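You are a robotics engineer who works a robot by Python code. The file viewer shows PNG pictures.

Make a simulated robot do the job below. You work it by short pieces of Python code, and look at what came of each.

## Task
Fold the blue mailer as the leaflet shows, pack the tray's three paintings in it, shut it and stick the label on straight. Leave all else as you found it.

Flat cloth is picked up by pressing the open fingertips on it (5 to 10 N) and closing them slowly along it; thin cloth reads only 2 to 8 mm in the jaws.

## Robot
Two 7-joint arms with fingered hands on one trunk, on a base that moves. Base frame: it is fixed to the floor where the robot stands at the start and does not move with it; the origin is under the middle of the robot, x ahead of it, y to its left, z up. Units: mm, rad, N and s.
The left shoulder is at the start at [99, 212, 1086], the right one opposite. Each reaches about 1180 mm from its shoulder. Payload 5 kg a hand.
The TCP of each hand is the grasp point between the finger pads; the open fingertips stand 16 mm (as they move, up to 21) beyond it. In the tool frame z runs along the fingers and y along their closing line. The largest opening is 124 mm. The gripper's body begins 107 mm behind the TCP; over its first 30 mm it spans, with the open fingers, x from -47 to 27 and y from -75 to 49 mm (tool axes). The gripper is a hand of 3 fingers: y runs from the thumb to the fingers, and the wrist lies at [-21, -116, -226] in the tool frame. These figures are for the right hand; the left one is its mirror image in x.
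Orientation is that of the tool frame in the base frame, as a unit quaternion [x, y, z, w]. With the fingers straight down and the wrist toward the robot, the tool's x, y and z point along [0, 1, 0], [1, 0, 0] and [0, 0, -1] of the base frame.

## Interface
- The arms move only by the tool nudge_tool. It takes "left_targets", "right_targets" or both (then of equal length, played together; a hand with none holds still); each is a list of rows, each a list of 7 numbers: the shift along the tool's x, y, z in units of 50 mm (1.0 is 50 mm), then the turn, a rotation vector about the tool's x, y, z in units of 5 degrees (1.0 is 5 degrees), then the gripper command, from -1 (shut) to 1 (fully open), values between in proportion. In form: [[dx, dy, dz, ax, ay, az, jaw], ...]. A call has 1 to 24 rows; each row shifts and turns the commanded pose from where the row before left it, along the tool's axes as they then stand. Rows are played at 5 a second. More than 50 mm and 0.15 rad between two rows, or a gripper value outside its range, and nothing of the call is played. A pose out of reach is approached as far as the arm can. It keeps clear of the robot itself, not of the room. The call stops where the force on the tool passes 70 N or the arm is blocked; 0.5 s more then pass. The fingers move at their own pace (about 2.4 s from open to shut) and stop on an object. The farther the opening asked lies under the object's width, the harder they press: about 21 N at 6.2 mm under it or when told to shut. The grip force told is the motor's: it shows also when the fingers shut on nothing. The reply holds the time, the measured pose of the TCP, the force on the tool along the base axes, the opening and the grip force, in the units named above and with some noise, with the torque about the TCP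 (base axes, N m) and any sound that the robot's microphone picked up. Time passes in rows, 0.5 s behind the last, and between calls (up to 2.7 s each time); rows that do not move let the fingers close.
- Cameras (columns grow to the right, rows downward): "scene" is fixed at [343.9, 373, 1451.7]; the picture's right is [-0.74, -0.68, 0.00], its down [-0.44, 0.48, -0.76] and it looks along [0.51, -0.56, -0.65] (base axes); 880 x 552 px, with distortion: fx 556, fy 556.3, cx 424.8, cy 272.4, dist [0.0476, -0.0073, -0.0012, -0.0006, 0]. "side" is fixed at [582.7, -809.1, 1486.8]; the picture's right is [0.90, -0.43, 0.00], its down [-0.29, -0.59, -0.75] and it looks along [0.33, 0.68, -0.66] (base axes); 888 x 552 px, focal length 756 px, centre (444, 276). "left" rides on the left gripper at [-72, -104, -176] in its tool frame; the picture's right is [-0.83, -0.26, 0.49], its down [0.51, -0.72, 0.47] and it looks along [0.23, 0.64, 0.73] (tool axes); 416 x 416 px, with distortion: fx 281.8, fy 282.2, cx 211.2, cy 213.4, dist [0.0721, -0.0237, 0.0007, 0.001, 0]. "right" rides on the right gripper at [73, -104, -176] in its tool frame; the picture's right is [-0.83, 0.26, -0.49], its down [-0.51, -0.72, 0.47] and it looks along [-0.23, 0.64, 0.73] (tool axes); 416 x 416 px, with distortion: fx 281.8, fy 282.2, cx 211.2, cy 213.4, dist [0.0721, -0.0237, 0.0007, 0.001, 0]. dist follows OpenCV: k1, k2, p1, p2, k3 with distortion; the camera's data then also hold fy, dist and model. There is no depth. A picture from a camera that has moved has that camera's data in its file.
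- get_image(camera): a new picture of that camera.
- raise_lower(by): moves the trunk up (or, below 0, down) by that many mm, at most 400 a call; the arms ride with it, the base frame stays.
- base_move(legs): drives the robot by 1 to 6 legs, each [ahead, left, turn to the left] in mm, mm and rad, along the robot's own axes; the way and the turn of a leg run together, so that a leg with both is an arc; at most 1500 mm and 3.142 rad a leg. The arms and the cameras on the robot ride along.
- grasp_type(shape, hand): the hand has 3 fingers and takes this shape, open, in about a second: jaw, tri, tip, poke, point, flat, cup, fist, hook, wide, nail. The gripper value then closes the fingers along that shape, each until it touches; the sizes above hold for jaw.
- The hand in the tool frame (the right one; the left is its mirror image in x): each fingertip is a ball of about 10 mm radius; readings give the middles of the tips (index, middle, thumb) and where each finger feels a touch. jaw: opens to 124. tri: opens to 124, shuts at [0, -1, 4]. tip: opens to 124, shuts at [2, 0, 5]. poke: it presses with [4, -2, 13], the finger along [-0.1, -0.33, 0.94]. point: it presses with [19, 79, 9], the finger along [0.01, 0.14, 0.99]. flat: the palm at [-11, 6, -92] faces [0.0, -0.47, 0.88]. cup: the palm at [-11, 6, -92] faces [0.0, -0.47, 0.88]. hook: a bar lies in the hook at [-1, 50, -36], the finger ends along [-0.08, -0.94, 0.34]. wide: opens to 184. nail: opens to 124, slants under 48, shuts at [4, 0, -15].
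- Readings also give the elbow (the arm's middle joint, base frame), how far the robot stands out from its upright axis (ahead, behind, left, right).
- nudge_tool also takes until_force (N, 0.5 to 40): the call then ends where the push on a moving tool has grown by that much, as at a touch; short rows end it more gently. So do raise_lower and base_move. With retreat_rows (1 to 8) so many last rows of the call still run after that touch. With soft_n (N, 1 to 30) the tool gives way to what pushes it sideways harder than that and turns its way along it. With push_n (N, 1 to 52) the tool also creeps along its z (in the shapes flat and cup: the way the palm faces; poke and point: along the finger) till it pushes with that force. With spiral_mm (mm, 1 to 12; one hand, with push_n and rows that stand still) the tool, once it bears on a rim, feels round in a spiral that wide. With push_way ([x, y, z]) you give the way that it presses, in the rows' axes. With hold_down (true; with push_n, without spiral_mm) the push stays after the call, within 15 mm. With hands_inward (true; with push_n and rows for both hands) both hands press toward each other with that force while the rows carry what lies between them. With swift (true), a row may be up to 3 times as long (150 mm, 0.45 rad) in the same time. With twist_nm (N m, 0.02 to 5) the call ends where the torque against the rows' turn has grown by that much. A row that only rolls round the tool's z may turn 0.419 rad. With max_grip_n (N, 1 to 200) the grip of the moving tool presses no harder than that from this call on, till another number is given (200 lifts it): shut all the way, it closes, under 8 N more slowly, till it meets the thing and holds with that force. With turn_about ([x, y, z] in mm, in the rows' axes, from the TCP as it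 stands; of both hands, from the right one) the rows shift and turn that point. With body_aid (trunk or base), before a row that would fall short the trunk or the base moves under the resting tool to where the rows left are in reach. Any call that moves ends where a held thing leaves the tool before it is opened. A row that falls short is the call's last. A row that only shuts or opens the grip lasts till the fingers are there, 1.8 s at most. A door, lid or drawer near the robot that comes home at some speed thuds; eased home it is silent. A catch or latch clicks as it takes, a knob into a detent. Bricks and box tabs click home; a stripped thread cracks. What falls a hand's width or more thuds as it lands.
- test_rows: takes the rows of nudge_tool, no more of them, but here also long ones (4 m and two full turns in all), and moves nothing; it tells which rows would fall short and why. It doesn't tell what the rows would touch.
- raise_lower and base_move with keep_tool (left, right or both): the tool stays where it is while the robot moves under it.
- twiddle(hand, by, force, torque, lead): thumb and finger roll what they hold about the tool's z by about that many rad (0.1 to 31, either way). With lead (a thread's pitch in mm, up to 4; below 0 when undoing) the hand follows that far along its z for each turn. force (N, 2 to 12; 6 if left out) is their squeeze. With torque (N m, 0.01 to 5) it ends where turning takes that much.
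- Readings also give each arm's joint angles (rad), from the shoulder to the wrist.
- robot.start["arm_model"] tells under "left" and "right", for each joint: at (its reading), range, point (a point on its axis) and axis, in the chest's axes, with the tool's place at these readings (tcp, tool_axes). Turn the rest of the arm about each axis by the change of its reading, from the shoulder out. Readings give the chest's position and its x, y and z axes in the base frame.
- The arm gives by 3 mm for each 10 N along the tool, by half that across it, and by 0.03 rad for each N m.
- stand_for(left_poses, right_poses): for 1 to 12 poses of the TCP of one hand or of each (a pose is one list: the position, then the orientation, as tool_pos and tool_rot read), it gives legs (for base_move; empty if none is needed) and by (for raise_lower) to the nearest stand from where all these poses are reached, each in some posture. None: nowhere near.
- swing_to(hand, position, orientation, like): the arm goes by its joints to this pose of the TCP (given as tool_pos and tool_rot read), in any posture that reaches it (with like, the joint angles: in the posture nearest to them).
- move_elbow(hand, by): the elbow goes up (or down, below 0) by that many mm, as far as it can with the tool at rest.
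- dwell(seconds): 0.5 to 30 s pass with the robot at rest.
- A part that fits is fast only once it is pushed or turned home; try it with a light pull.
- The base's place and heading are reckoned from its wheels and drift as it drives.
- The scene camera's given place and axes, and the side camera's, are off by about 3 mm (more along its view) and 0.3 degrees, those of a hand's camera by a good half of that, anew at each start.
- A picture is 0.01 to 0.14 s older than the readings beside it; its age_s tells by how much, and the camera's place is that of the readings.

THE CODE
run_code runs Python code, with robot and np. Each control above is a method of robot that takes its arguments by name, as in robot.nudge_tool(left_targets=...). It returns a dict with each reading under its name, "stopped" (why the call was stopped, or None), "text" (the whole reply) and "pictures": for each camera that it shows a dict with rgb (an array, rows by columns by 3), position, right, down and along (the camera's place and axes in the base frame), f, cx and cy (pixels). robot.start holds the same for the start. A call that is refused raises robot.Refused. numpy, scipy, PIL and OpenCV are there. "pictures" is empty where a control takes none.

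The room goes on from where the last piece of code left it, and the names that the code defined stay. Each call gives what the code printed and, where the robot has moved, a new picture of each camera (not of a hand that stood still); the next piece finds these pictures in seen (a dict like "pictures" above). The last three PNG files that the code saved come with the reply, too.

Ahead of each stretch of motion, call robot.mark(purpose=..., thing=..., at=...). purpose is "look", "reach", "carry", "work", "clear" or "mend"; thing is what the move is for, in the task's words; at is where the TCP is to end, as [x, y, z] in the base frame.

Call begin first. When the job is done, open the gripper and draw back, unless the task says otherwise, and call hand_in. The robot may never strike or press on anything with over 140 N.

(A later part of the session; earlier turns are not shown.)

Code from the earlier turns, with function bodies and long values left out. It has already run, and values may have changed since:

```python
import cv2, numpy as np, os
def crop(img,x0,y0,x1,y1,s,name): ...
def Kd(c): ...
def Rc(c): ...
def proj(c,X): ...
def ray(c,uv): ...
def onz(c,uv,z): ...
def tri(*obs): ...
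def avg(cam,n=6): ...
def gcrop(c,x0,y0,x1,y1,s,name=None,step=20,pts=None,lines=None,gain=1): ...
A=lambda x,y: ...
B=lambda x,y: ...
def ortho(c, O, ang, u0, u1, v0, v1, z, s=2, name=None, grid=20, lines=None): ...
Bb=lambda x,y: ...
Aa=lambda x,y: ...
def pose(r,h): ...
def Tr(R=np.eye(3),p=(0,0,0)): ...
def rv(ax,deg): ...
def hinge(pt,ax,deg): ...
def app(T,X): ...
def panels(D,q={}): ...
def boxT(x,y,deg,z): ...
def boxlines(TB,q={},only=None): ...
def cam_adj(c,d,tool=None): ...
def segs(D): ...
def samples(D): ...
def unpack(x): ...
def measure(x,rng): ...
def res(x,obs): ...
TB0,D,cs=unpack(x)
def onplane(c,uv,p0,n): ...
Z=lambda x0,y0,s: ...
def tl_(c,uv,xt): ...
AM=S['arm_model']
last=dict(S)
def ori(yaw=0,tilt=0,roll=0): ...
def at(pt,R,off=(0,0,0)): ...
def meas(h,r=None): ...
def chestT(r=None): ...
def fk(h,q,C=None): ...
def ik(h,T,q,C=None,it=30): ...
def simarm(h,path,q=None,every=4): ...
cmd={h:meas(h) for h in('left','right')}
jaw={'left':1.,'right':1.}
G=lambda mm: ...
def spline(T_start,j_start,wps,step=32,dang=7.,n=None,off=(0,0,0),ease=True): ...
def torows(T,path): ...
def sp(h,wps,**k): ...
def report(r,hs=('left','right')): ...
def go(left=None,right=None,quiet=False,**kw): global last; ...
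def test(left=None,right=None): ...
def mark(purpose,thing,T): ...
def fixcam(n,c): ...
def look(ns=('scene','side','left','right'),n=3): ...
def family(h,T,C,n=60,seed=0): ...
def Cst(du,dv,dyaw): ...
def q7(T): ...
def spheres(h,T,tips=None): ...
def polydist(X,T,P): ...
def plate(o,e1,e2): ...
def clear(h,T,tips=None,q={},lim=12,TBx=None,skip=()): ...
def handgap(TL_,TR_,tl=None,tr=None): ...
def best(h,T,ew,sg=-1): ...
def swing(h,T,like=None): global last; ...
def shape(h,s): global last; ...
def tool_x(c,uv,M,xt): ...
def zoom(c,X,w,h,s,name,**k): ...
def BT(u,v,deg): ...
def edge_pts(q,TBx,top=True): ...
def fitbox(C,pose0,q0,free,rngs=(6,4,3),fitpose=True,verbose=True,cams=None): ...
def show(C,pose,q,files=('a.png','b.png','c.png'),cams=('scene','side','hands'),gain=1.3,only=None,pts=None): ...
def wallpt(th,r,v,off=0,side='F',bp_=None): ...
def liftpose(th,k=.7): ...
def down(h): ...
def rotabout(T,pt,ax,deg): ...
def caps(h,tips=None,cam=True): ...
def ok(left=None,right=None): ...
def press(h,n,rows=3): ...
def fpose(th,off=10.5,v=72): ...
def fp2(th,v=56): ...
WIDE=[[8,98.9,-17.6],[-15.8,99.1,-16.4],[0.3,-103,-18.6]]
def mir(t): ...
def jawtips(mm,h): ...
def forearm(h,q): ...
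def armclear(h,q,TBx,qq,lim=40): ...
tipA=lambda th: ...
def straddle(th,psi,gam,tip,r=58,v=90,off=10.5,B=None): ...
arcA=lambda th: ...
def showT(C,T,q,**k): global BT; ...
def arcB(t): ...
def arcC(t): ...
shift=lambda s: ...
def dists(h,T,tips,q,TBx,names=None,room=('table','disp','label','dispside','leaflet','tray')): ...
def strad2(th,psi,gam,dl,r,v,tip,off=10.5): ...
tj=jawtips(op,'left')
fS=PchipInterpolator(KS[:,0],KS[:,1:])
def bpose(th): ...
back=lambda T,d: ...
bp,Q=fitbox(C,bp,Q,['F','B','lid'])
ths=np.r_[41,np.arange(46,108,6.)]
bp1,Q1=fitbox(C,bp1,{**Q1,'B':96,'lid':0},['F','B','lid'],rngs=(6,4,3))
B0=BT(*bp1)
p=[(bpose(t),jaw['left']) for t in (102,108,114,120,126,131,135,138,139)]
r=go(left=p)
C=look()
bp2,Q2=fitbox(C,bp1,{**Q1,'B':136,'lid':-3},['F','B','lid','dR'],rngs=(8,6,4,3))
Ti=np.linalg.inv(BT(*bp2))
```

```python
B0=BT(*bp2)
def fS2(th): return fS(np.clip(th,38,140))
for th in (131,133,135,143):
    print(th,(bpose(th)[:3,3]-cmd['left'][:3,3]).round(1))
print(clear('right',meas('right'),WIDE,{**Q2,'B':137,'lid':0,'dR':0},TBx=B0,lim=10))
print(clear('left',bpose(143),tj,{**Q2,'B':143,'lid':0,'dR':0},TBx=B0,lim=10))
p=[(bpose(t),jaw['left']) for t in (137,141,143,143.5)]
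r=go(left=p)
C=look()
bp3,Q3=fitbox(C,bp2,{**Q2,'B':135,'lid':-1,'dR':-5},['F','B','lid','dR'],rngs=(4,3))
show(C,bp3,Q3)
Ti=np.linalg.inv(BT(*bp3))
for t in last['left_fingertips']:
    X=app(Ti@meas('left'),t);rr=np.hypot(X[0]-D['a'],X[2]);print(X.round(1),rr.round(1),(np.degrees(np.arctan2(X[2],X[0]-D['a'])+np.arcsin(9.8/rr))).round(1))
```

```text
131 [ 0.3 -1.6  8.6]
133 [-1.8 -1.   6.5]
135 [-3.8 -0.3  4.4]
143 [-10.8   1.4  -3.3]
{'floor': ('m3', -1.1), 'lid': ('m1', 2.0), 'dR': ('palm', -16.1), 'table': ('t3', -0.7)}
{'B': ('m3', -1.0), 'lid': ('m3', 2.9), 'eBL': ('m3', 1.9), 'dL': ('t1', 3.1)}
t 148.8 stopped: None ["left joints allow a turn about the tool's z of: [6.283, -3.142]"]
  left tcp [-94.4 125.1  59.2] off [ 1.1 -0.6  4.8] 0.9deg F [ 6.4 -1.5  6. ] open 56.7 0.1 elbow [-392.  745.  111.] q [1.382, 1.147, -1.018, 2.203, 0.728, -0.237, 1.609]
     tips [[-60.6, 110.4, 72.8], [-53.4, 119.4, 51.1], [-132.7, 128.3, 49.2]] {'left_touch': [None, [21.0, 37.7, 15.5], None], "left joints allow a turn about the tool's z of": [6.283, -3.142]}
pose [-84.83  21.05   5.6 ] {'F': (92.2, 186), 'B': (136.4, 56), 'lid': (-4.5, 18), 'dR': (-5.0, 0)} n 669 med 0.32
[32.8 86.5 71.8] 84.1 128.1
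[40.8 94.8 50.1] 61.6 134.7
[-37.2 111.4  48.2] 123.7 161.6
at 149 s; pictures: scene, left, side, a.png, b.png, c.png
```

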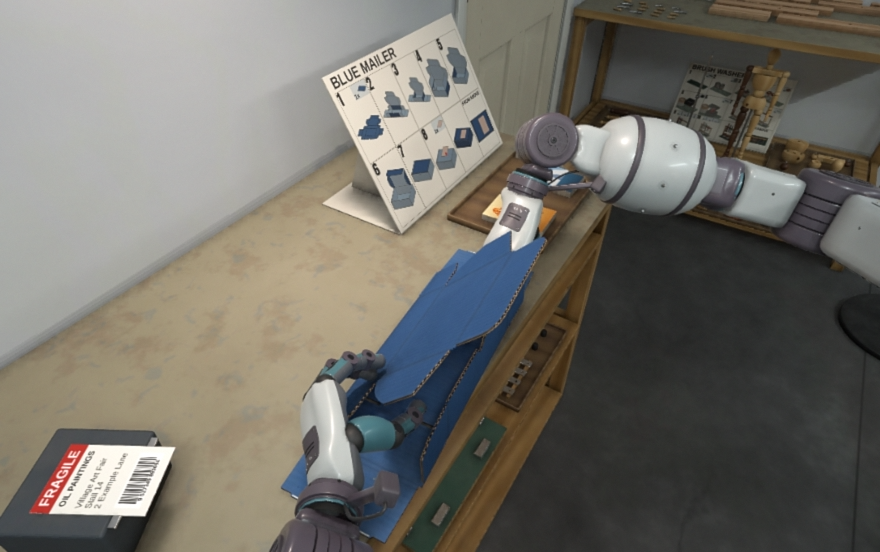

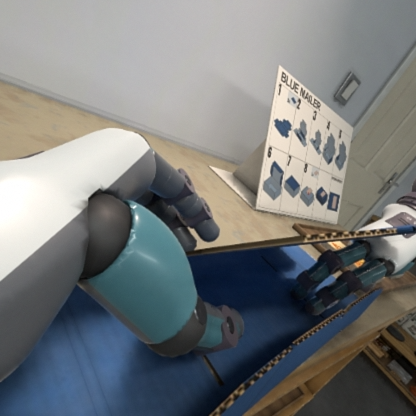

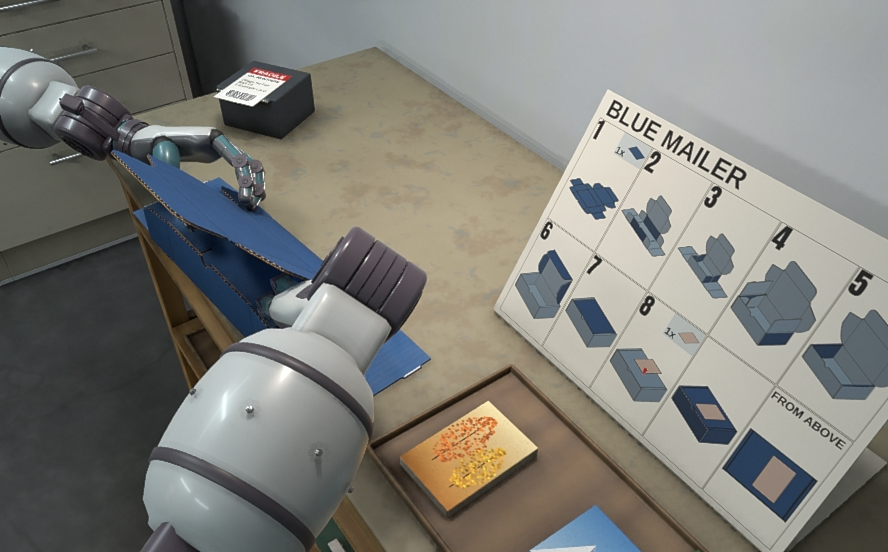

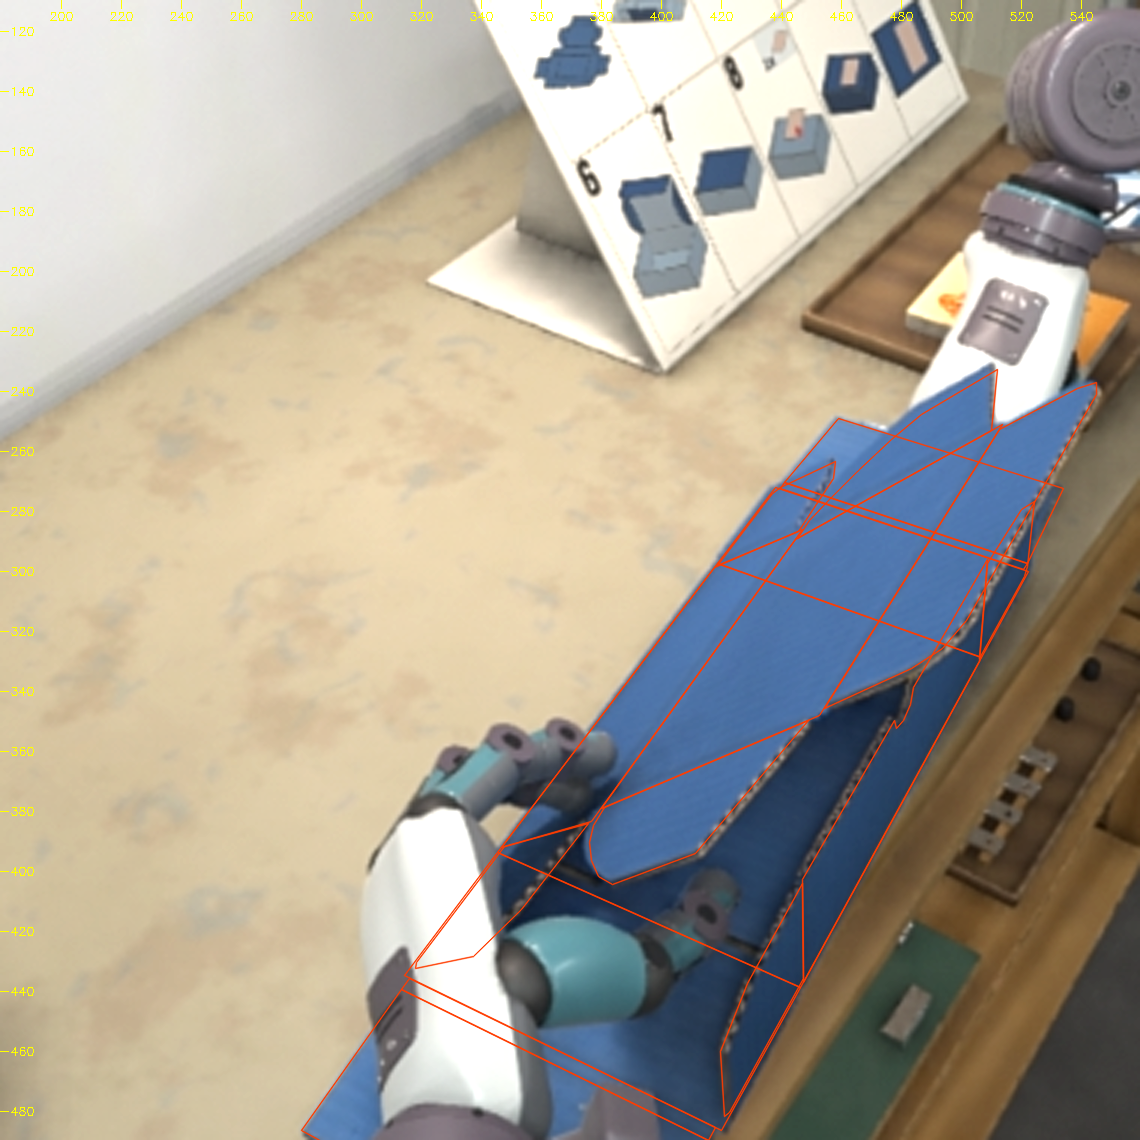

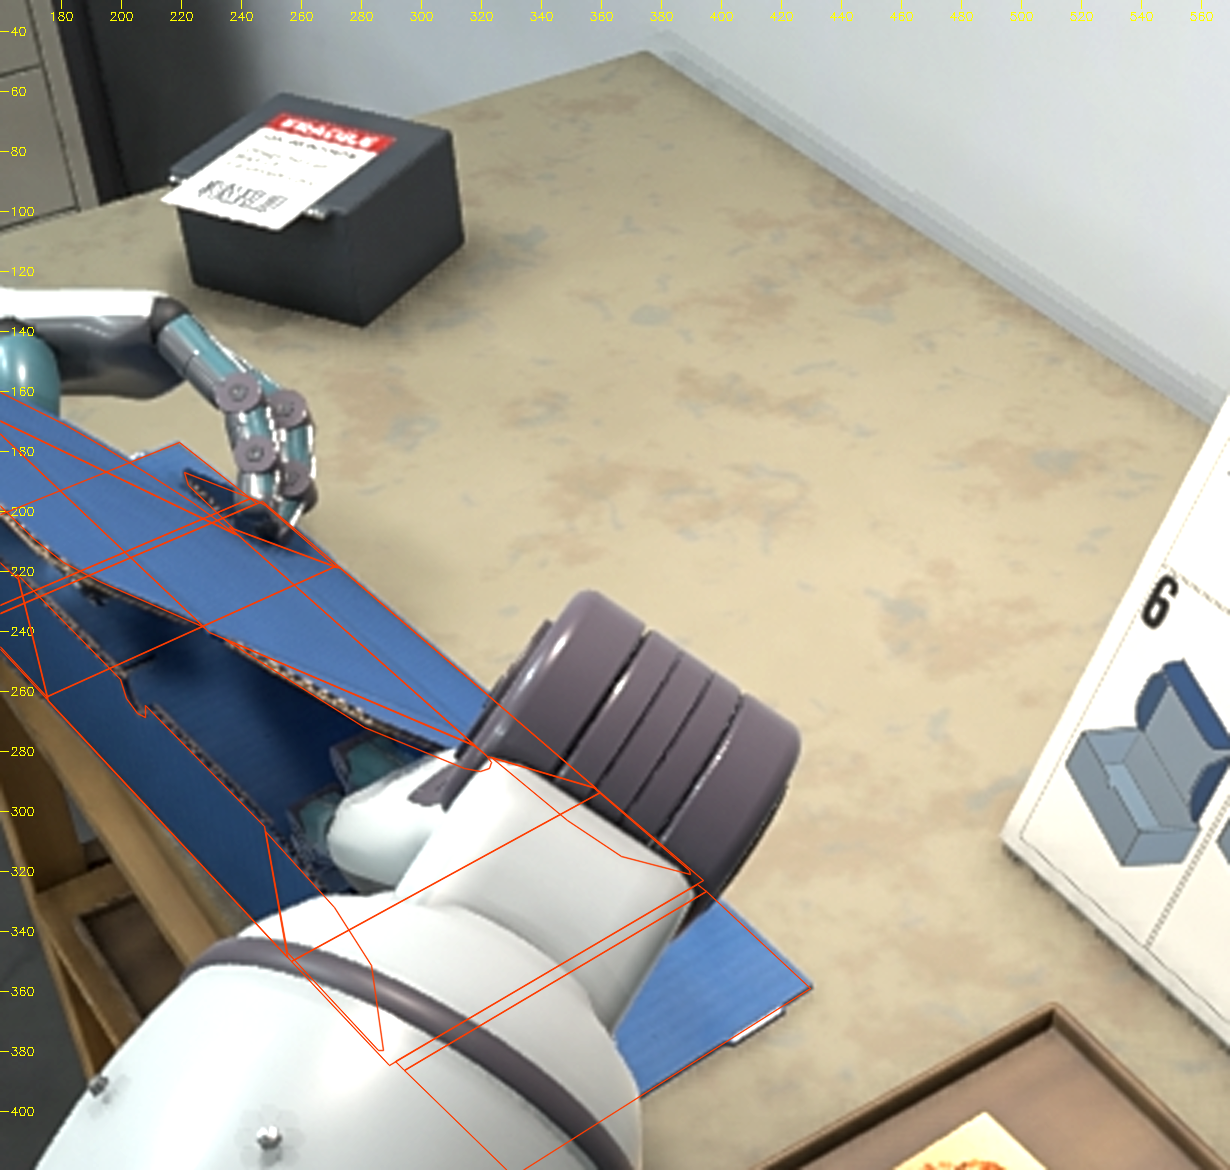

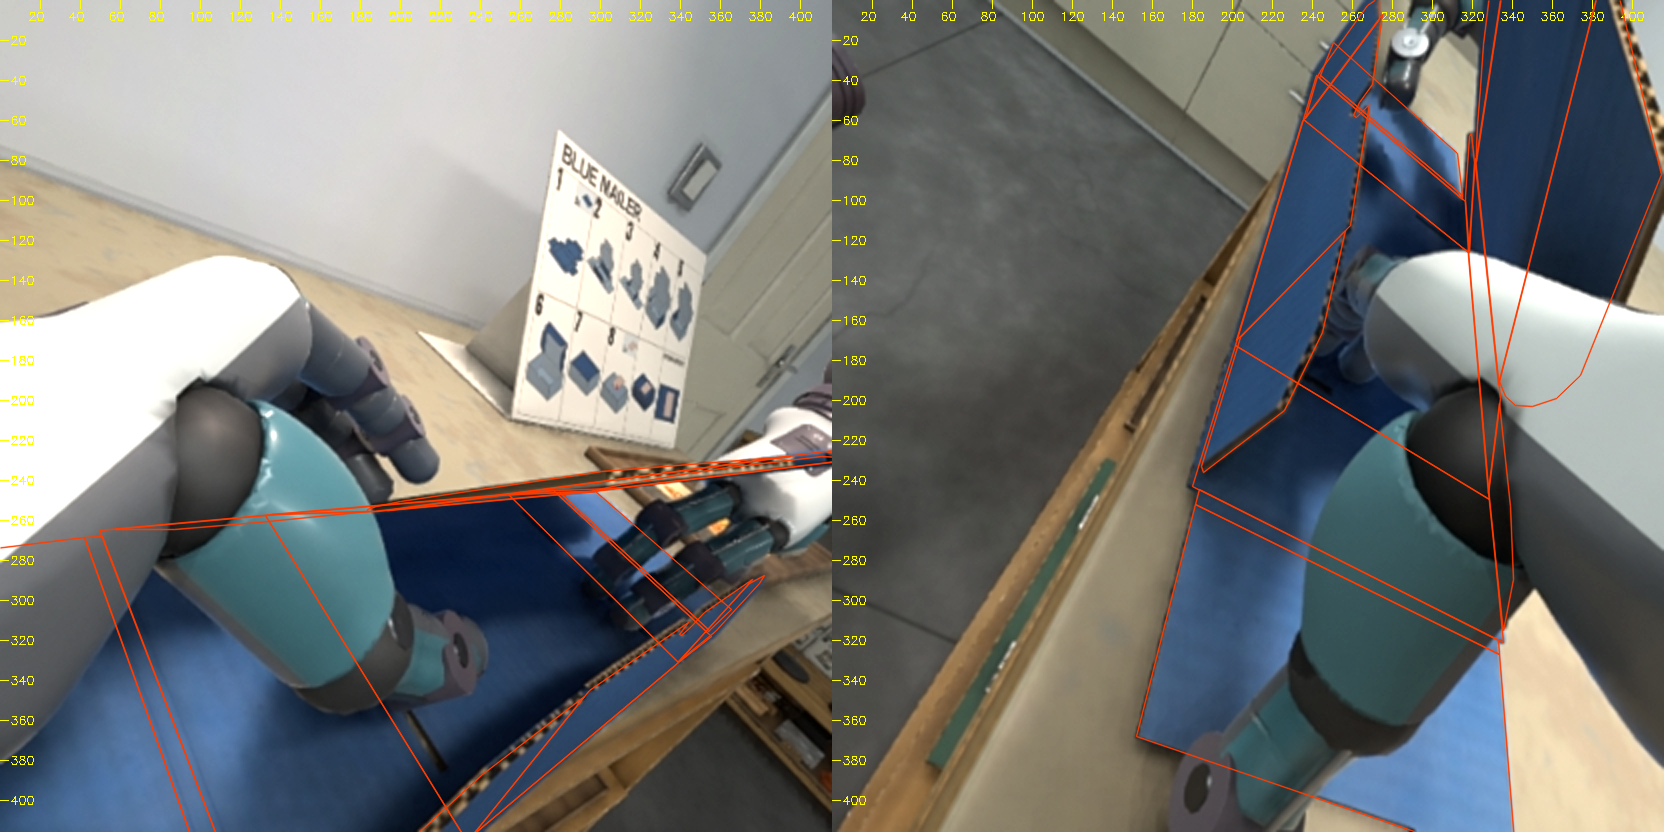

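```python
bp=bp3;B0=BT(*bp);Q={'F':92.2,'B':90,'lid':-2}
def widetips(o,h):
    if o<=124: t=np.array(jawtips(o,'right'),float)
    else:
        s=(o-124)/60;a=np.array(jawtips(124,'right'),float);b=np.array(WIDE,float)
        t=a+(b-a)*s;t[:,2]=a[:,2]+(b[:,2]-a[:,2])*(.4*s+.6*s*s)
    return mir(t.tolist()) if h=='left' else t.tolist()
GW=lambda mm:float(np.clip(mm/92-1,-1,1))
SG={'left':1,'right':-1}
def earpose(h,v,w=38,u=0,yaw=0,roll=45,B=None):
    s=SG[h];return (B0 if B is None else B)@at((u,s*v,w),ori(-s*yaw,0,-s*roll))
def earang(h,T,o,B=None,lean=0):
    s=SG[h];X=app(np.linalg.inv(B0 if B is None else B)@T,np.array(widetips(o,h)));out=[]
    for x in X:
        uo=D['a']+x[2]*np.tan(np.radians(lean))-abs(x[0]);vo=s*x[1]-D['bw'];rho=np.hypot(uo,vo)
        out.append((round(np.degrees(np.arctan2(uo,vo)+np.arcsin(10.5/rho))),round(np.sqrt(rho**2-110)),round(x[2])))
    return out
for v,o,yaw in((150,175,0),(155,150,0),(160,124,0),(158,90,0),(150,60,2),(135,52,4),(115,52,5),(95,52,5),(85,52,5),(80,52,5)):
    T=earpose('left',v,yaw=-yaw);print(v,o,earang('left',T,o),earang('left',T,o,lean=7))
print(ori(0,0,-45).round(2))
for h in('left','right'):
    for v,w,u in((190,100,10),(155,38,0),(82,38,0),(82,38,-28)):
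        T=earpose(h,v,w,u);q,e,pts=ik(h,T,np.array(last[h+'_joint angles']));print(h,v,q.round(2),round(e,3),pts[3].round(),pts[5].round())
print(np.array(AM['left']['range']).round(2).tolist(),np.array(AM['right']['range']).round(2).tolist())
```

```text
150 175 [(-9, 50, 53), (-7, 66, 35), (-11, 57, 48)] [(-1, 48, 53), (-3, 65, 35), (-6, 55, 48)]
155 150 [(5, 44, 45), (3, 61, 28), (2, 51, 40)] [(12, 44, 45), (6, 61, 28), (7, 51, 40)]
160 124 [(19, 44, 41), (14, 62, 23), (17, 52, 36)] [(25, 45, 41), (17, 62, 23), (21, 52, 36)]
158 90 [(39, 47, 41), (29, 63, 23), (34, 54, 36)] [(44, 50, 41), (31, 64, 23), (38, 56, 36)]
150 60 [(57, 50, 41), (44, 64, 23), (53, 54, 36)] [(60, 54, 41), (46, 66, 23), (55, 57, 36)]
135 52 [(74, 45, 41), (57, 57, 23), (71, 47, 36)] [(75, 49, 41), (58, 59, 23), (73, 51, 36)]
115 52 [(100, 39, 41), (77, 45, 23), (99, 40, 36)] [(99, 44, 41), (78, 48, 23), (98, 44, 36)]
95 52 [(127, 42, 41), (104, 40, 23), (125, 43, 36)] [(123, 47, 41), (103, 43, 23), (122, 47, 36)]
85 52 [(136, 47, 41), (117, 41, 23), (134, 47, 36)] [(132, 51, 41), (115, 44, 23), (131, 51, 36)]
80 52 [(140, 50, 41), (123, 43, 23), (139, 50, 36)] [(136, 54, 41), (121, 45, 23), (135, 54, 36)]
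[[ 0.    1.    0.  ]
 [ 0.71  0.   -0.71]
 [-0.71  0.   -0.71]]
left 190 [ 1.53  1.26 -0.89  2.38  0.88 -0.93  1.74] 0.0 [-410.  771.  177.] [-226.  374.  245.]
left 155 [ 1.37  1.14 -0.87  2.38  0.68 -0.97  1.79] 0.0 [-395.  744.  117.] [-232.  338.  183.]
left 82 [ 1.4   0.92 -0.88  2.34  0.6  -1.14  1.79] 0.0 [-341.  674.   59.] [-225.  265.  183.]
left 82 [ 1.36  0.91 -0.86  2.4   0.57 -1.19  1.81] 0.0 [-349.  673.   48.] [-253.  262.  183.]
right 190 [ 1.68  1.11 -0.95  1.81  1.82 -0.88  0.5 ] 0.0 [-562. -507.  166.] [-155. -352.  245.]
right 155 [ 1.59  1.1  -0.99  1.87  1.73 -0.78  0.54] 0.0 [-569. -503.  145.] [-168. -318.  183.]
right 82 [ 1.62  1.03 -1.04  1.97  1.54 -0.75  0.76] 0.0 [-541. -491.  135.] [-175. -246.  183.]
right 82 [ 1.6   1.09 -1.03  2.04  1.53 -0.73  0.79] 0.0 [-565. -501.  142.] [-203. -248.  183.]
[[-1.15, 2.97], [-0.4, 2.57], [-2.57, 2.57], [0.03, 2.51], [-2.86, 2.86], [-2.01, 2.01], [-3.0, 3.0]] [[-1.15, 2.97], [-0.4, 2.57], [-2.57, 2.57], [0.03, 2.51], [-2.86, 2.86], [-2.01, 2.01], [-3.0, 3.0]]
at 149 s; pictures: none, as the robot has not moved
```

```python
print('cabinet foot',[onz(C['side'],p,-820).round() for p in((5,285),(130,240))])
Bi=np.linalg.inv(B0)
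# left: let the wall come back, draw out sideways
pL=[(bpose(t),jaw['left']) for t in (135,129,121,113,105,97,90,84)]
TB1=earpose('left',140,100,45,yaw=0,roll=50);TB2=earpose('left',188,96,8)
pL+=spline(pL[-1][0],jaw['left'],[(TB1,G(95)),(TB2,1.)],step=22)
# right: lift off, turn on the way, come down outside the ears
MR=meas('right');aim=MR.copy()
def up(T,d): return Tr(np.eye(3),d)@T
R1=up(cmd['right'],(6,-4,45));R2=B0@at((0,-200,100),ori(70,0,10));R3=B0@at((0,-215,100),ori(25,0,36));R4=earpose('right',205,75);R5=earpose('right',168,42)
pR=sp('right',[(R1,None),(R2,None),(R3,None),(R4,None),(R5,None)],step=35,dang=8)
print(len(pL),len(pR))
for i,(T,j) in enumerate(pL):
    if i>=7: print('L',i,app(Bi,T[:3,3]).round(),clear('left',T,jawtips((j+1)*62,'left'),Q,TBx=B0,lim=14))
print('L wide',clear('left',TB2,widetips(184,'left'),Q,TBx=B0,lim=25))
for i,(T,j) in enumerate(pR): print('R',i,app(Bi,T[:3,3]).round(),clear('right',T,WIDE,Q,TBx=B0,lim=14))
simarm('right',pR);simarm('left',pL)
```

```text
cabinet foot [array([-417., 1360., -820.]), array([ -48., 1360., -820.])]
18 17
L 7 [70. 93. 94.] {'B': ('m3', 5.3), 'lid': ('m3', 8.7), 'eBL': ('m3', 8.2), 'dL': ('m3', 9.9)}
L 8 [70. 95. 95.] {'B': ('m3', 8.3), 'lid': ('m3', 10.5), 'eBL': ('m3', 9.7), 'dL': ('m3', 11.4)}
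L 9 [ 68. 101.  97.] {'B': ('m3', 12.8), 'eBL': ('m3', 12.8)}
L 10 [ 64. 109.  98.] {}
L 11 [ 59. 118.  99.] {}
L 12 [ 52. 128. 100.] {}
L 13 [ 46. 139. 100.] {'dL': ('i2', 13.0)}
L 14 [ 37. 152. 100.] {'dL': ('i2', 8.9)}
L 15 [ 24. 168.  98.] {'dL': ('i3', 9.8)}
L 16 [ 13. 182.  97.] {}
L 17 [  8. 188.  96.] {}
L wide {}
R 0 [ -40. -191.   10.] {}
R 1 [ -34. -194.   42.] {}
R 2 [ -18. -197.   75.] {}
R 3 [  -2. -199.   98.] {'dR': ('m1', 13.7)}
R 4 [   0. -201.  100.] {'dR': ('m1', -1.0)}
R 5 [   0. -204.  100.] {'dR': ('m1', -12.4)}
R 6 [   0. -207.  100.] {'dR': ('m2', -11.5)}
R 7 [   0. -210.  100.] {'dR': ('m3', -2.7)}
R 8 [   0. -212.  100.] {'dR': ('i3', -10.1)}
R 9 [   0. -214.  100.] {'dR': ('i3', 0.9)}
R 10 [   0. -215.  100.] {'dR': ('i3', 14.0)}
R 11 [   0. -214.   98.] {}
R 12 [   0. -212.   91.] {}
R 13 [  -0. -208.   82.] {}
R 14 [  -0. -200.   69.] {}
R 15 [  -0. -179.   51.] {}
R 16 [   0. -168.   42.] {'eFR': ('t3', 13.2), 'eBR': ('i3', 9.5)}
right 0 [ 1.71  0.92 -0.95  1.73  1.83 -1.46 -1.03] err 0.000 elbow [-487. -467.  138.] wrist [ -95. -287.  239.]
right 4 [ 1.87  0.83 -0.95  1.52  1.92 -1.57 -0.66] err 0.000 elbow [-437. -446.  174.] wrist [ -38. -314.  315.]
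right 8 [ 1.8   0.92 -0.93  1.54  1.98 -1.39 -0.25] err 0.000 elbow [-478. -469.  165.] wrist [ -64. -365.  285.]
right 12 [ 1.69  1.07 -0.92  1.7   1.95 -1.06  0.21] err 0.000 elbow [-546. -500.  161.] wrist [-128. -381.  248.]
right 16 [ 1.6   1.11 -0.98  1.86  1.77 -0.79  0.5 ] err 0.000 elbow [-572. -505.  149.] wrist [-167. -331.  187.]
left 0 [ 1.28  1.12 -0.89  2.24  0.66 -0.36  1.73] err 0.000 elbow [-405.  741.   94.] wrist [-193.  352.  116.]
left 4 [ 1.39  1.04 -0.84  2.22  0.89 -0.72  1.96] err 0.000 elbow [-368.  714.   91.] wrist [-167.  329.  178.]
left 8 [ 1.52  1.   -0.87  2.1   1.18 -0.89  1.93] err 0.000 elbow [-336.  697.  108.] wrist [-115.  328.  215.]
left 12 [ 1.54  1.08 -0.89  2.24  0.9  -0.91  1.81] err 0.000 elbow [-357.  724.  132.] wrist [-169.  334.  230.]
left 16 [ 1.53  1.23 -0.89  2.37  0.86 -0.93  1.75] err 0.000 elbow [-403.  765.  169.] wrist [-222.  367.  240.]
left 17 [ 1.52  1.25 -0.89  2.38  0.87 -0.93  1.75] err 0.000 elbow [-409.  770.  174.] wrist [-227.  371.  241.]
at 149 s; pictures: none, as the robot has not moved
```

```python
R1=up(cmd['right'],(6,-8,50));R2=B0@at((-22,-222,100),ori(72,0,10));R3=B0@at((-12,-250,100),ori(35,0,30));R4=earpose('right',222,74,-3,yaw=6,roll=42);R5=earpose('right',175,44)
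pR=sp('right',[(R1,None),(R2,None),(R3,None),(R4,None),(R5,None)],step=35,dang=8)
for i,(T,j) in enumerate(pR): print('R',i,app(Bi,T[:3,3]).round(),clear('right',T,WIDE,Q,TBx=B0,lim=16))
pR2=[(cmd['right'],1.)]*6+pR
print(len(pR2),ok(left=pL,right=pR2))
```

```text
R 0 [ -39. -191.   11.] {'floor': ('m3', 15.7), 'tray': ('t3', 14.6)}
R 1 [ -35. -198.   44.] {}
R 2 [ -29. -209.   77.] {}
R 3 [ -23. -221.   99.] {}
R 4 [ -20. -228.  100.] {}
R 5 [ -18. -235.  100.] {'dR': ('m1', 9.7)}
R 6 [ -16. -242.  100.] {'dR': ('m2', 15.8)}
R 7 [ -14. -247.  100.] {}
R 8 [ -13. -250.  100.] {}
R 9 [ -11. -250.   99.] {}
R 10 [  -8. -246.   95.] {}
R 11 [  -6. -238.   88.] {}
R 12 [  -4. -228.   79.] {}
R 13 [  -2. -212.   67.] {}
R 14 [  -1. -187.   52.] {}
R 15 [  -0. -175.   44.] {'eBR': ('i3', 12.6)}
22 True
at 149 s; pictures: scene, side
```

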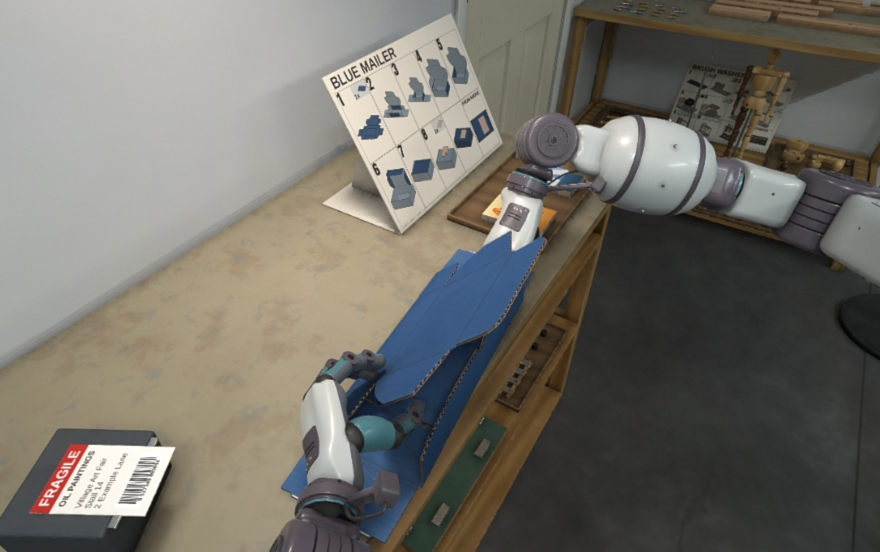

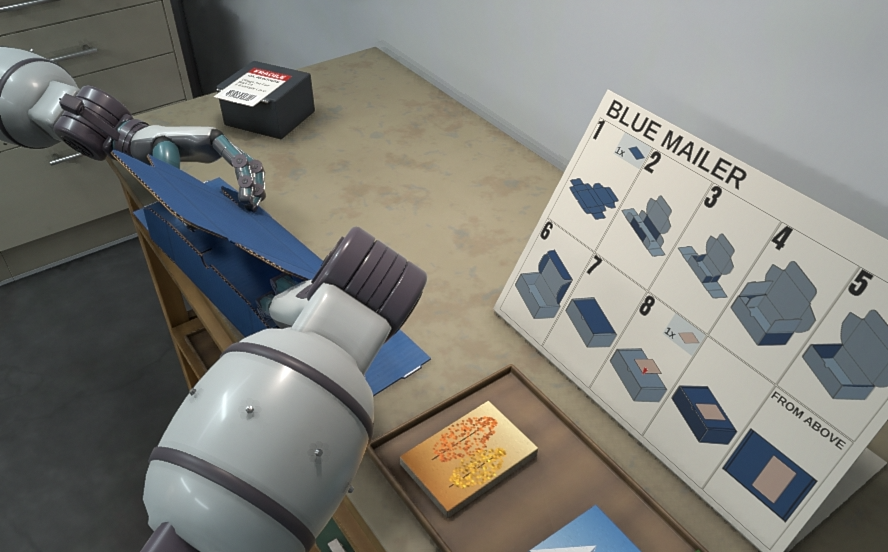

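```python
mark('clear','back wall of the mailer',pL[7][0])
r=go(left=pL[:8])
report(r,['right'])
C=look()
bp,Q=fitbox(C,bp,{**Q,'B':90,'lid':-2},['F','B','lid','dR','dL'],rngs=(8,6,4,3))
show(C,bp,Q)
```

```text
t 151.5 stopped: None ["left joints allow a turn about the tool's z of: [0.873, -2.269]"]
  left tcp [-25.3 119.4  93.9] off [-0.8 -1.3 -0.6] 0.2deg F [ 0.2  0.6 -0.5] open 55.6 0.3 elbow [-334.  697.  106.] q [1.517, 0.99, -0.867, 2.082, 1.216, -0.871, 1.944]
     tips [[10.9, 115.5, 79.2], [-2.8, 122.8, 61.1], [-59.2, 111.7, 113.2]] {"left joints allow a turn about the tool's z of": [0.873, -2.269]}
t 151.5 stopped: None ["left joints allow a turn about the tool's z of: [0.873, -2.269]"]
  right tcp [-107.8 -168.2   -6.1] off [-1.   3.  -0.1] 1.4deg F [-3.4  2.6 19.5] open 183.7 0.0 elbow [-492. -466.  130.] q [1.676, 0.92, -0.951, 1.726, 1.838, -1.429, -1.063]
     tips [[-117.9, -67.3, 13.4], [-94.3, -66.5, 12.4], [-108.5, -271.8, 12.6]] {'right_still pressing with': 18, 'right_touch': [None, [-10.3, 107.0, -8.5], None]}
pose [-86.87  21.16   7.28] {'F': (92.0, 154), 'B': (88.6, 3), 'lid': (0.8, 19), 'dR': (-2.1, 48), 'dL': (0.8, 45)} n 687 med 0.37
at 152 s; pictures: scene, left, side, a.png, b.png, c.png
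```

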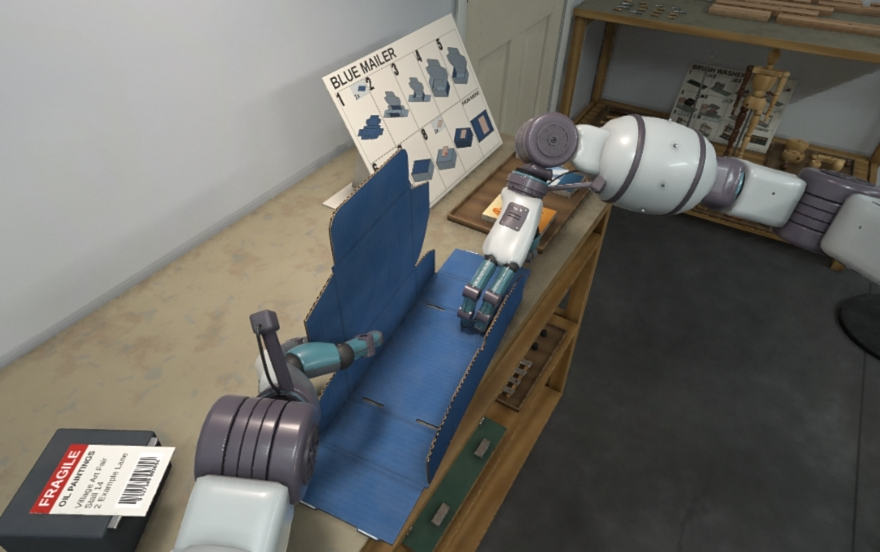

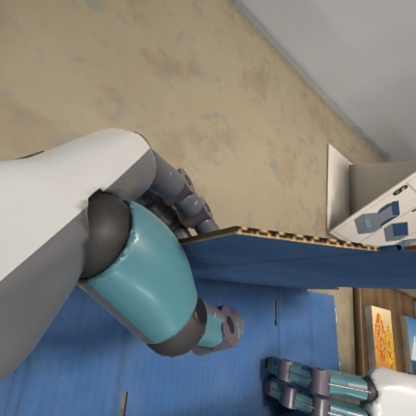

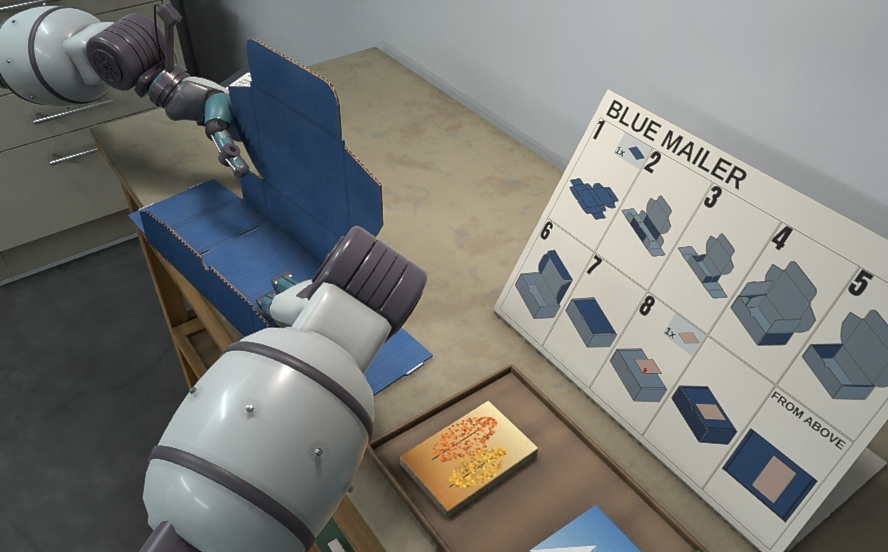

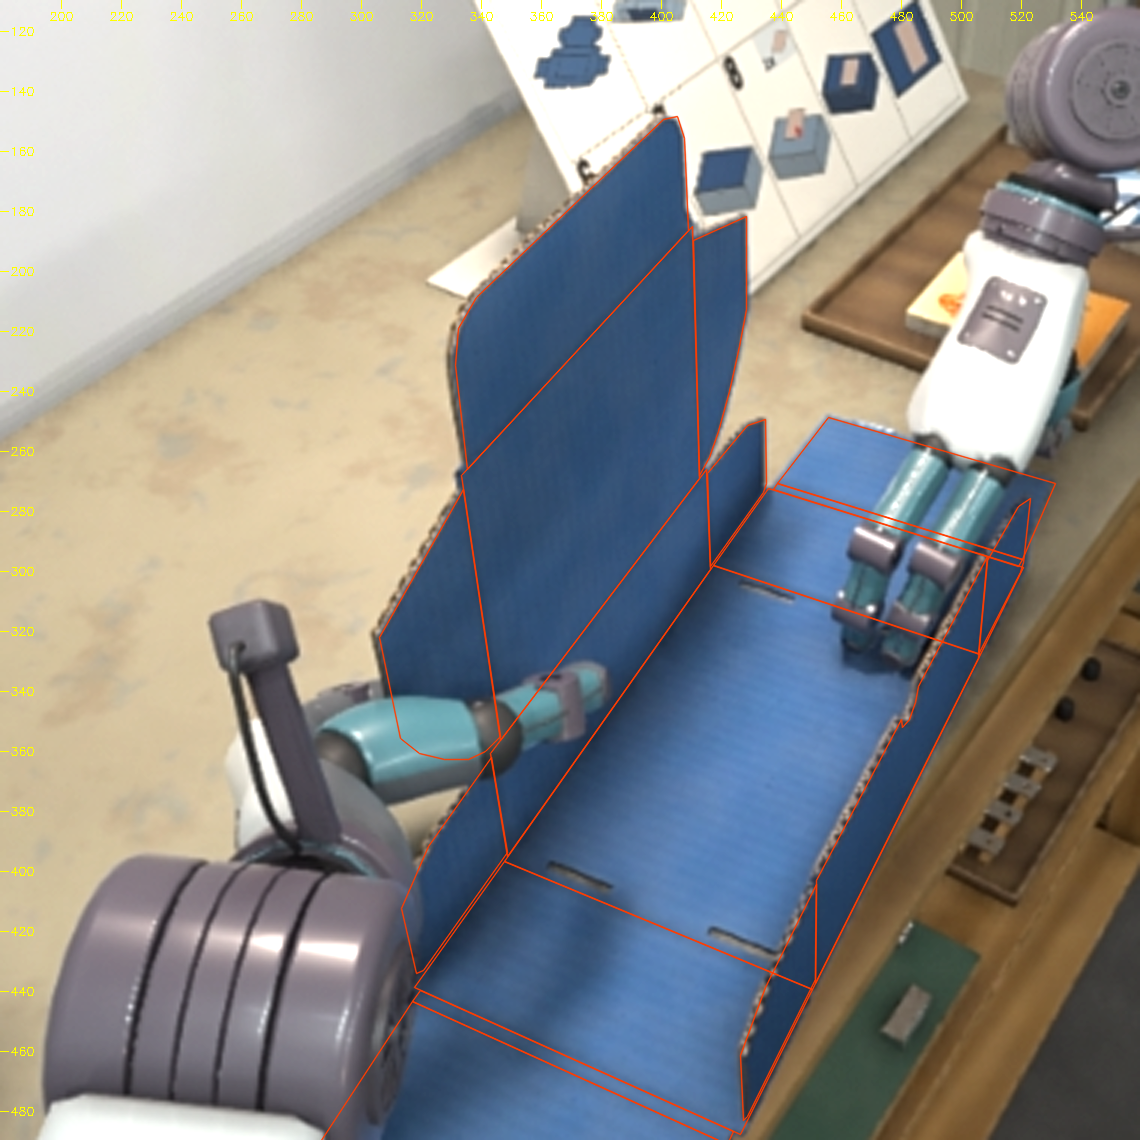

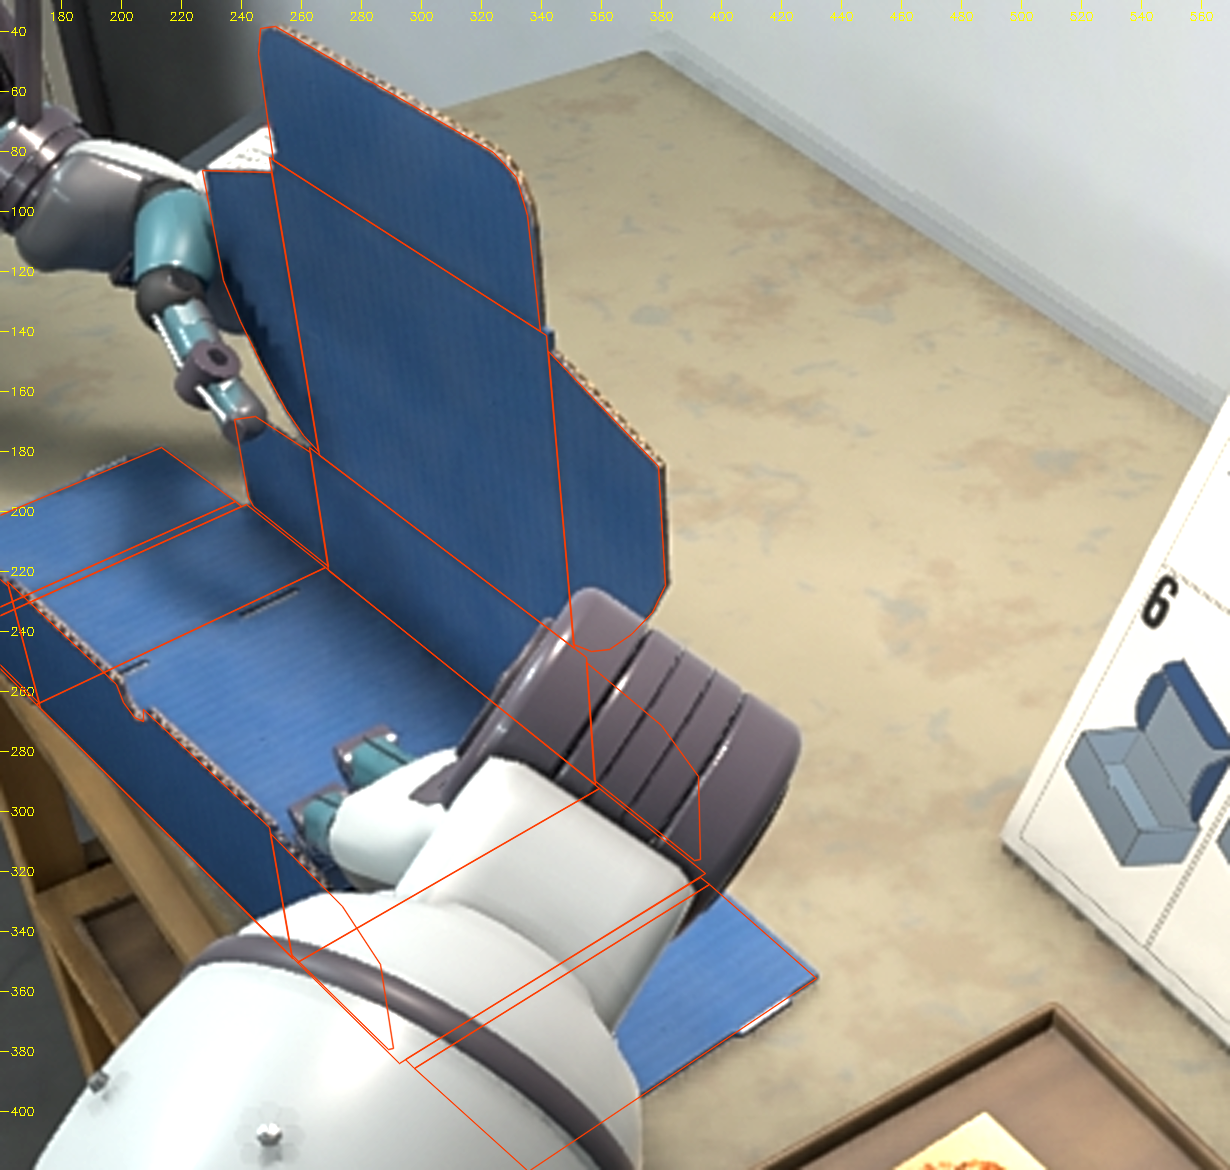

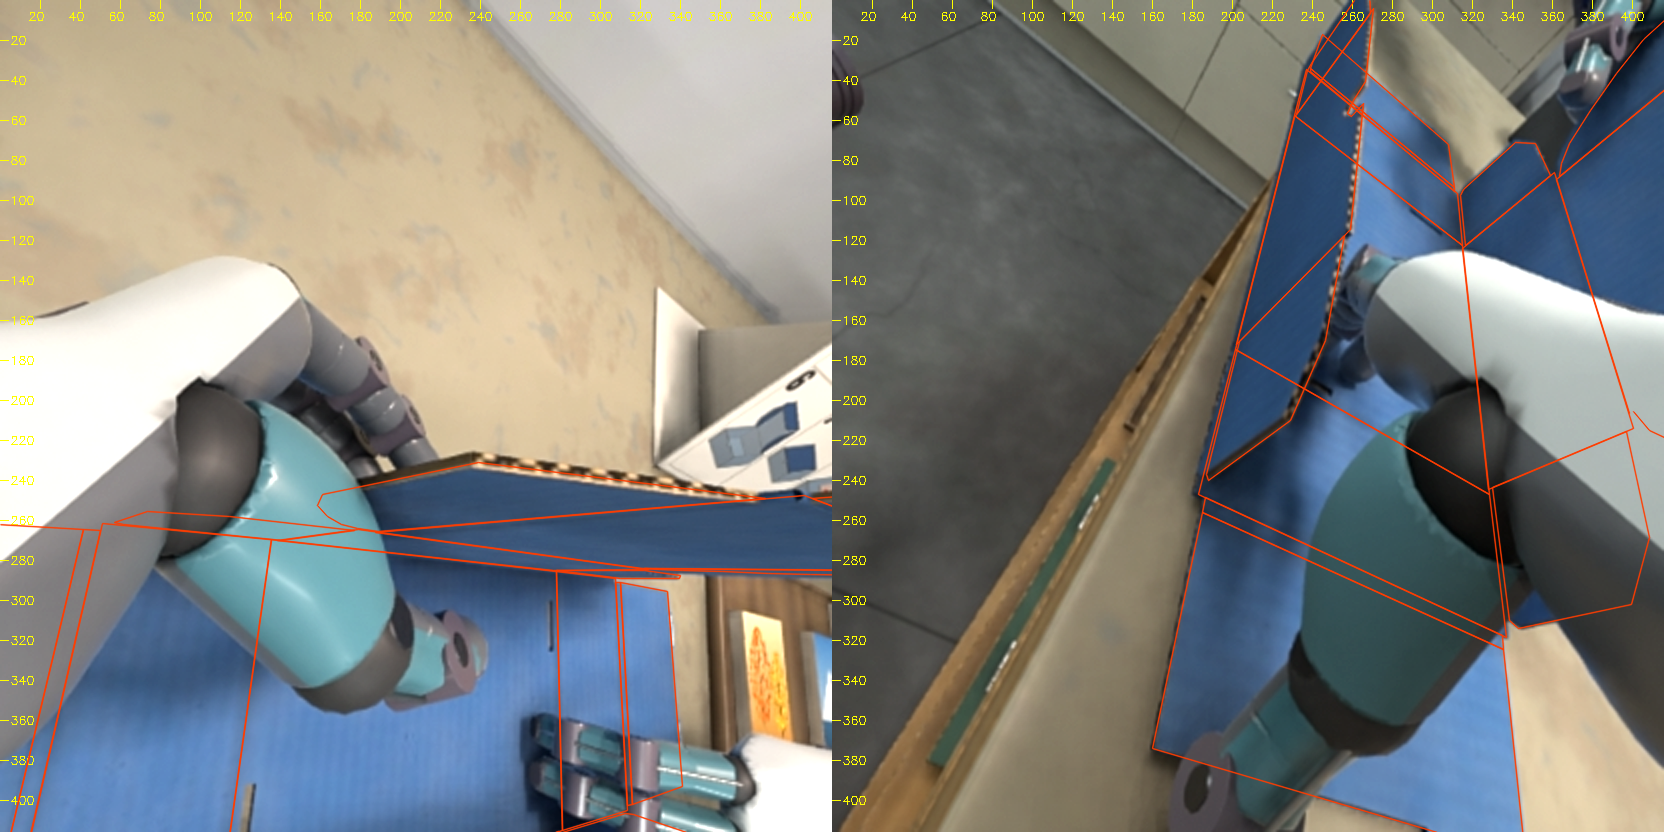

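```python
B0=BT(*bp);Bi=np.linalg.inv(B0);Q={'F':92.,'B':88.6,'lid':.8,'dR':-2}
TB1=earpose('left',142,98,50,yaw=0,roll=50);TB2=earpose('left',190,94,8)
pL=sp('left',[(TB1,G(110)),(TB2,1.)],step=18)
R1=up(cmd['right'],(8,-6,50));R2=B0@at((-22,-224,100),ori(66,0,10));R3=B0@at((-12,-250,100),ori(33,0,30));R4=earpose('right',222,74,-3,yaw=6,roll=42);R5=earpose('right',178,46)
pR=sp('right',[(R1,None),(R2,None),(R3,None),(R4,None),(R5,None)],step=35,dang=8)
bad=0
for i,(T,j) in enumerate(pL): print('L',i,app(Bi,T[:3,3]).round(),clear('left',T,jawtips((j+1)*62,'left'),Q,TBx=B0,lim=12))
print('L wide',clear('left',TB2,widetips(184,'left'),Q,TBx=B0,lim=25))
for i,(T,j) in enumerate(pR): print('R',i,app(Bi,T[:3,3]).round(),clear('right',T,WIDE,Q,TBx=B0,lim=12))
print(clear('right',meas('right'),WIDE,Q,TBx=B0,lim=20))
```

```text
L 0 [74. 95. 94.] {'B': ('m3', 11.8), 'dL': ('t1', 7.5)}
L 1 [ 72. 103.  96.] {}
L 2 [ 68. 111.  97.] {}
L 3 [ 63. 121.  97.] {}
L 4 [ 57. 130.  98.] {}
L 5 [ 51. 140.  98.] {}
L 6 [ 44. 151.  98.] {}
L 7 [ 34. 163.  97.] {}
L 8 [ 22. 176.  96.] {}
L 9 [ 13. 185.  95.] {}
L 10 [  8. 190.  94.] {}
L wide {}
R 0 [ -42. -190.   11.] {}
R 1 [ -37. -195.   43.] {}
R 2 [ -31. -205.   71.] {}
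R 3 [ -25. -217.   94.] {}
R 4 [ -21. -226.  100.] {}
R 5 [ -19. -234.  100.] {'dR': ('m1', 10.9)}
R 6 [ -17. -240.  100.] {}
R 7 [ -15. -246.  100.] {}
R 8 [ -13. -249.  100.] {}
R 9 [ -11. -250.  100.] {}
R 10 [  -9. -246.   96.] {}
R 11 [  -6. -239.   89.] {}
R 12 [  -4. -229.   80.] {}
R 13 [  -2. -213.   68.] {}
R 14 [  -1. -190.   53.] {}
R 15 [  -0. -178.   46.] {}
{'floor': ('m3', -0.5), 'F': ('i2', 14.9), 'eFR': ('i1', 8.4), 'oR': ('m3', 11.1), 'iR': ('t3', 19.2), 'table': ('t3', -0.5), 'tray': ('t3', 10.6)}
at 152 s; pictures: none, as the robot has not moved
```

```python
mark('reach','ears of the mailer',pR[-1][0])
r=go(left=pL,right=pR,max_grip_n=200)
r=shape('left','wide')
C=look()
bp,Q=fitbox(C,bp,Q,['F','B','lid','dR','dL'],rngs=(6,4,3))
show(C,bp,Q)
print(last['left_fingertips'],last['right_fingertips'])
```

```text
t 155.8 stopped: None ["left joints allow a turn about the tool's z of: [0.698, -1.571]", "right joints allow a turn about the tool's z of: [3.142, -2.967]"]
  left tcp [-102.3  210.    94.7] off [ 0.7 -0.7 -0.3] 0.4deg F [0.5 0.4 0.2] open 118.5 0.1 elbow [-411.  771.  176.] q [1.503, 1.26, -0.89, 2.416, 0.812, -0.951, 1.819]
     tips [[-30.9, 210.0, 98.6], [-31.6, 226.1, 79.9], [-173.4, 199.6, 92.8]] {"left joints allow a turn about the tool's z of": [0.698, -1.571]}
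  right tcp [ -64.7 -155.7   34.5] off [ -0.4  -0.3 -12.5] 2.6deg F [-0.3  0.2  0.1] open 183.7 0.0 elbow [-567. -503.  146.] q [1.592, 1.087, -0.96, 1.819, 1.765, -0.853, 0.447]
     tips [[36.6, -148.5, 52.9], [39.2, -166.1, 34.5], [-165.0, -182.2, 49.8]] {"right joints allow a turn about the tool's z of": [3.142, -2.967]}
t 156.7 stopped: None []
  left tcp [-102.2  209.7   94.6] off [ 0.8 -0.9 -0.4] 0.3deg F [-0.4 -0.2 -0.6] open 182.8 0.1 elbow [-411.  770.  176.] q [1.503, 1.26, -0.89, 2.416, 0.812, -0.951, 1.819]
     tips [[-4.3, 228.8, 113.9], [-5.3, 246.2, 95.2], [-205.9, 208.0, 108.1]] {}
pose [-86.34  21.03   7.35] {'F': (91.9, 140), 'B': (88.7, 4), 'lid': (0.7, 6), 'dR': (-1.6, 55), 'dL': (0.2, 70)} n 637 med 0.28
[[-9.3, 99.6, -18.0], [16.2, 100.8, -17.2], [-1.4, -103.0, -17.8]] [[8.7, 101.1, -19.0], [-16.8, 101.6, -17.5], [-0.2, -103.1, -18.9]]
at 157 s; pictures: scene, right, left, side, a.png, b.png, c.png
```

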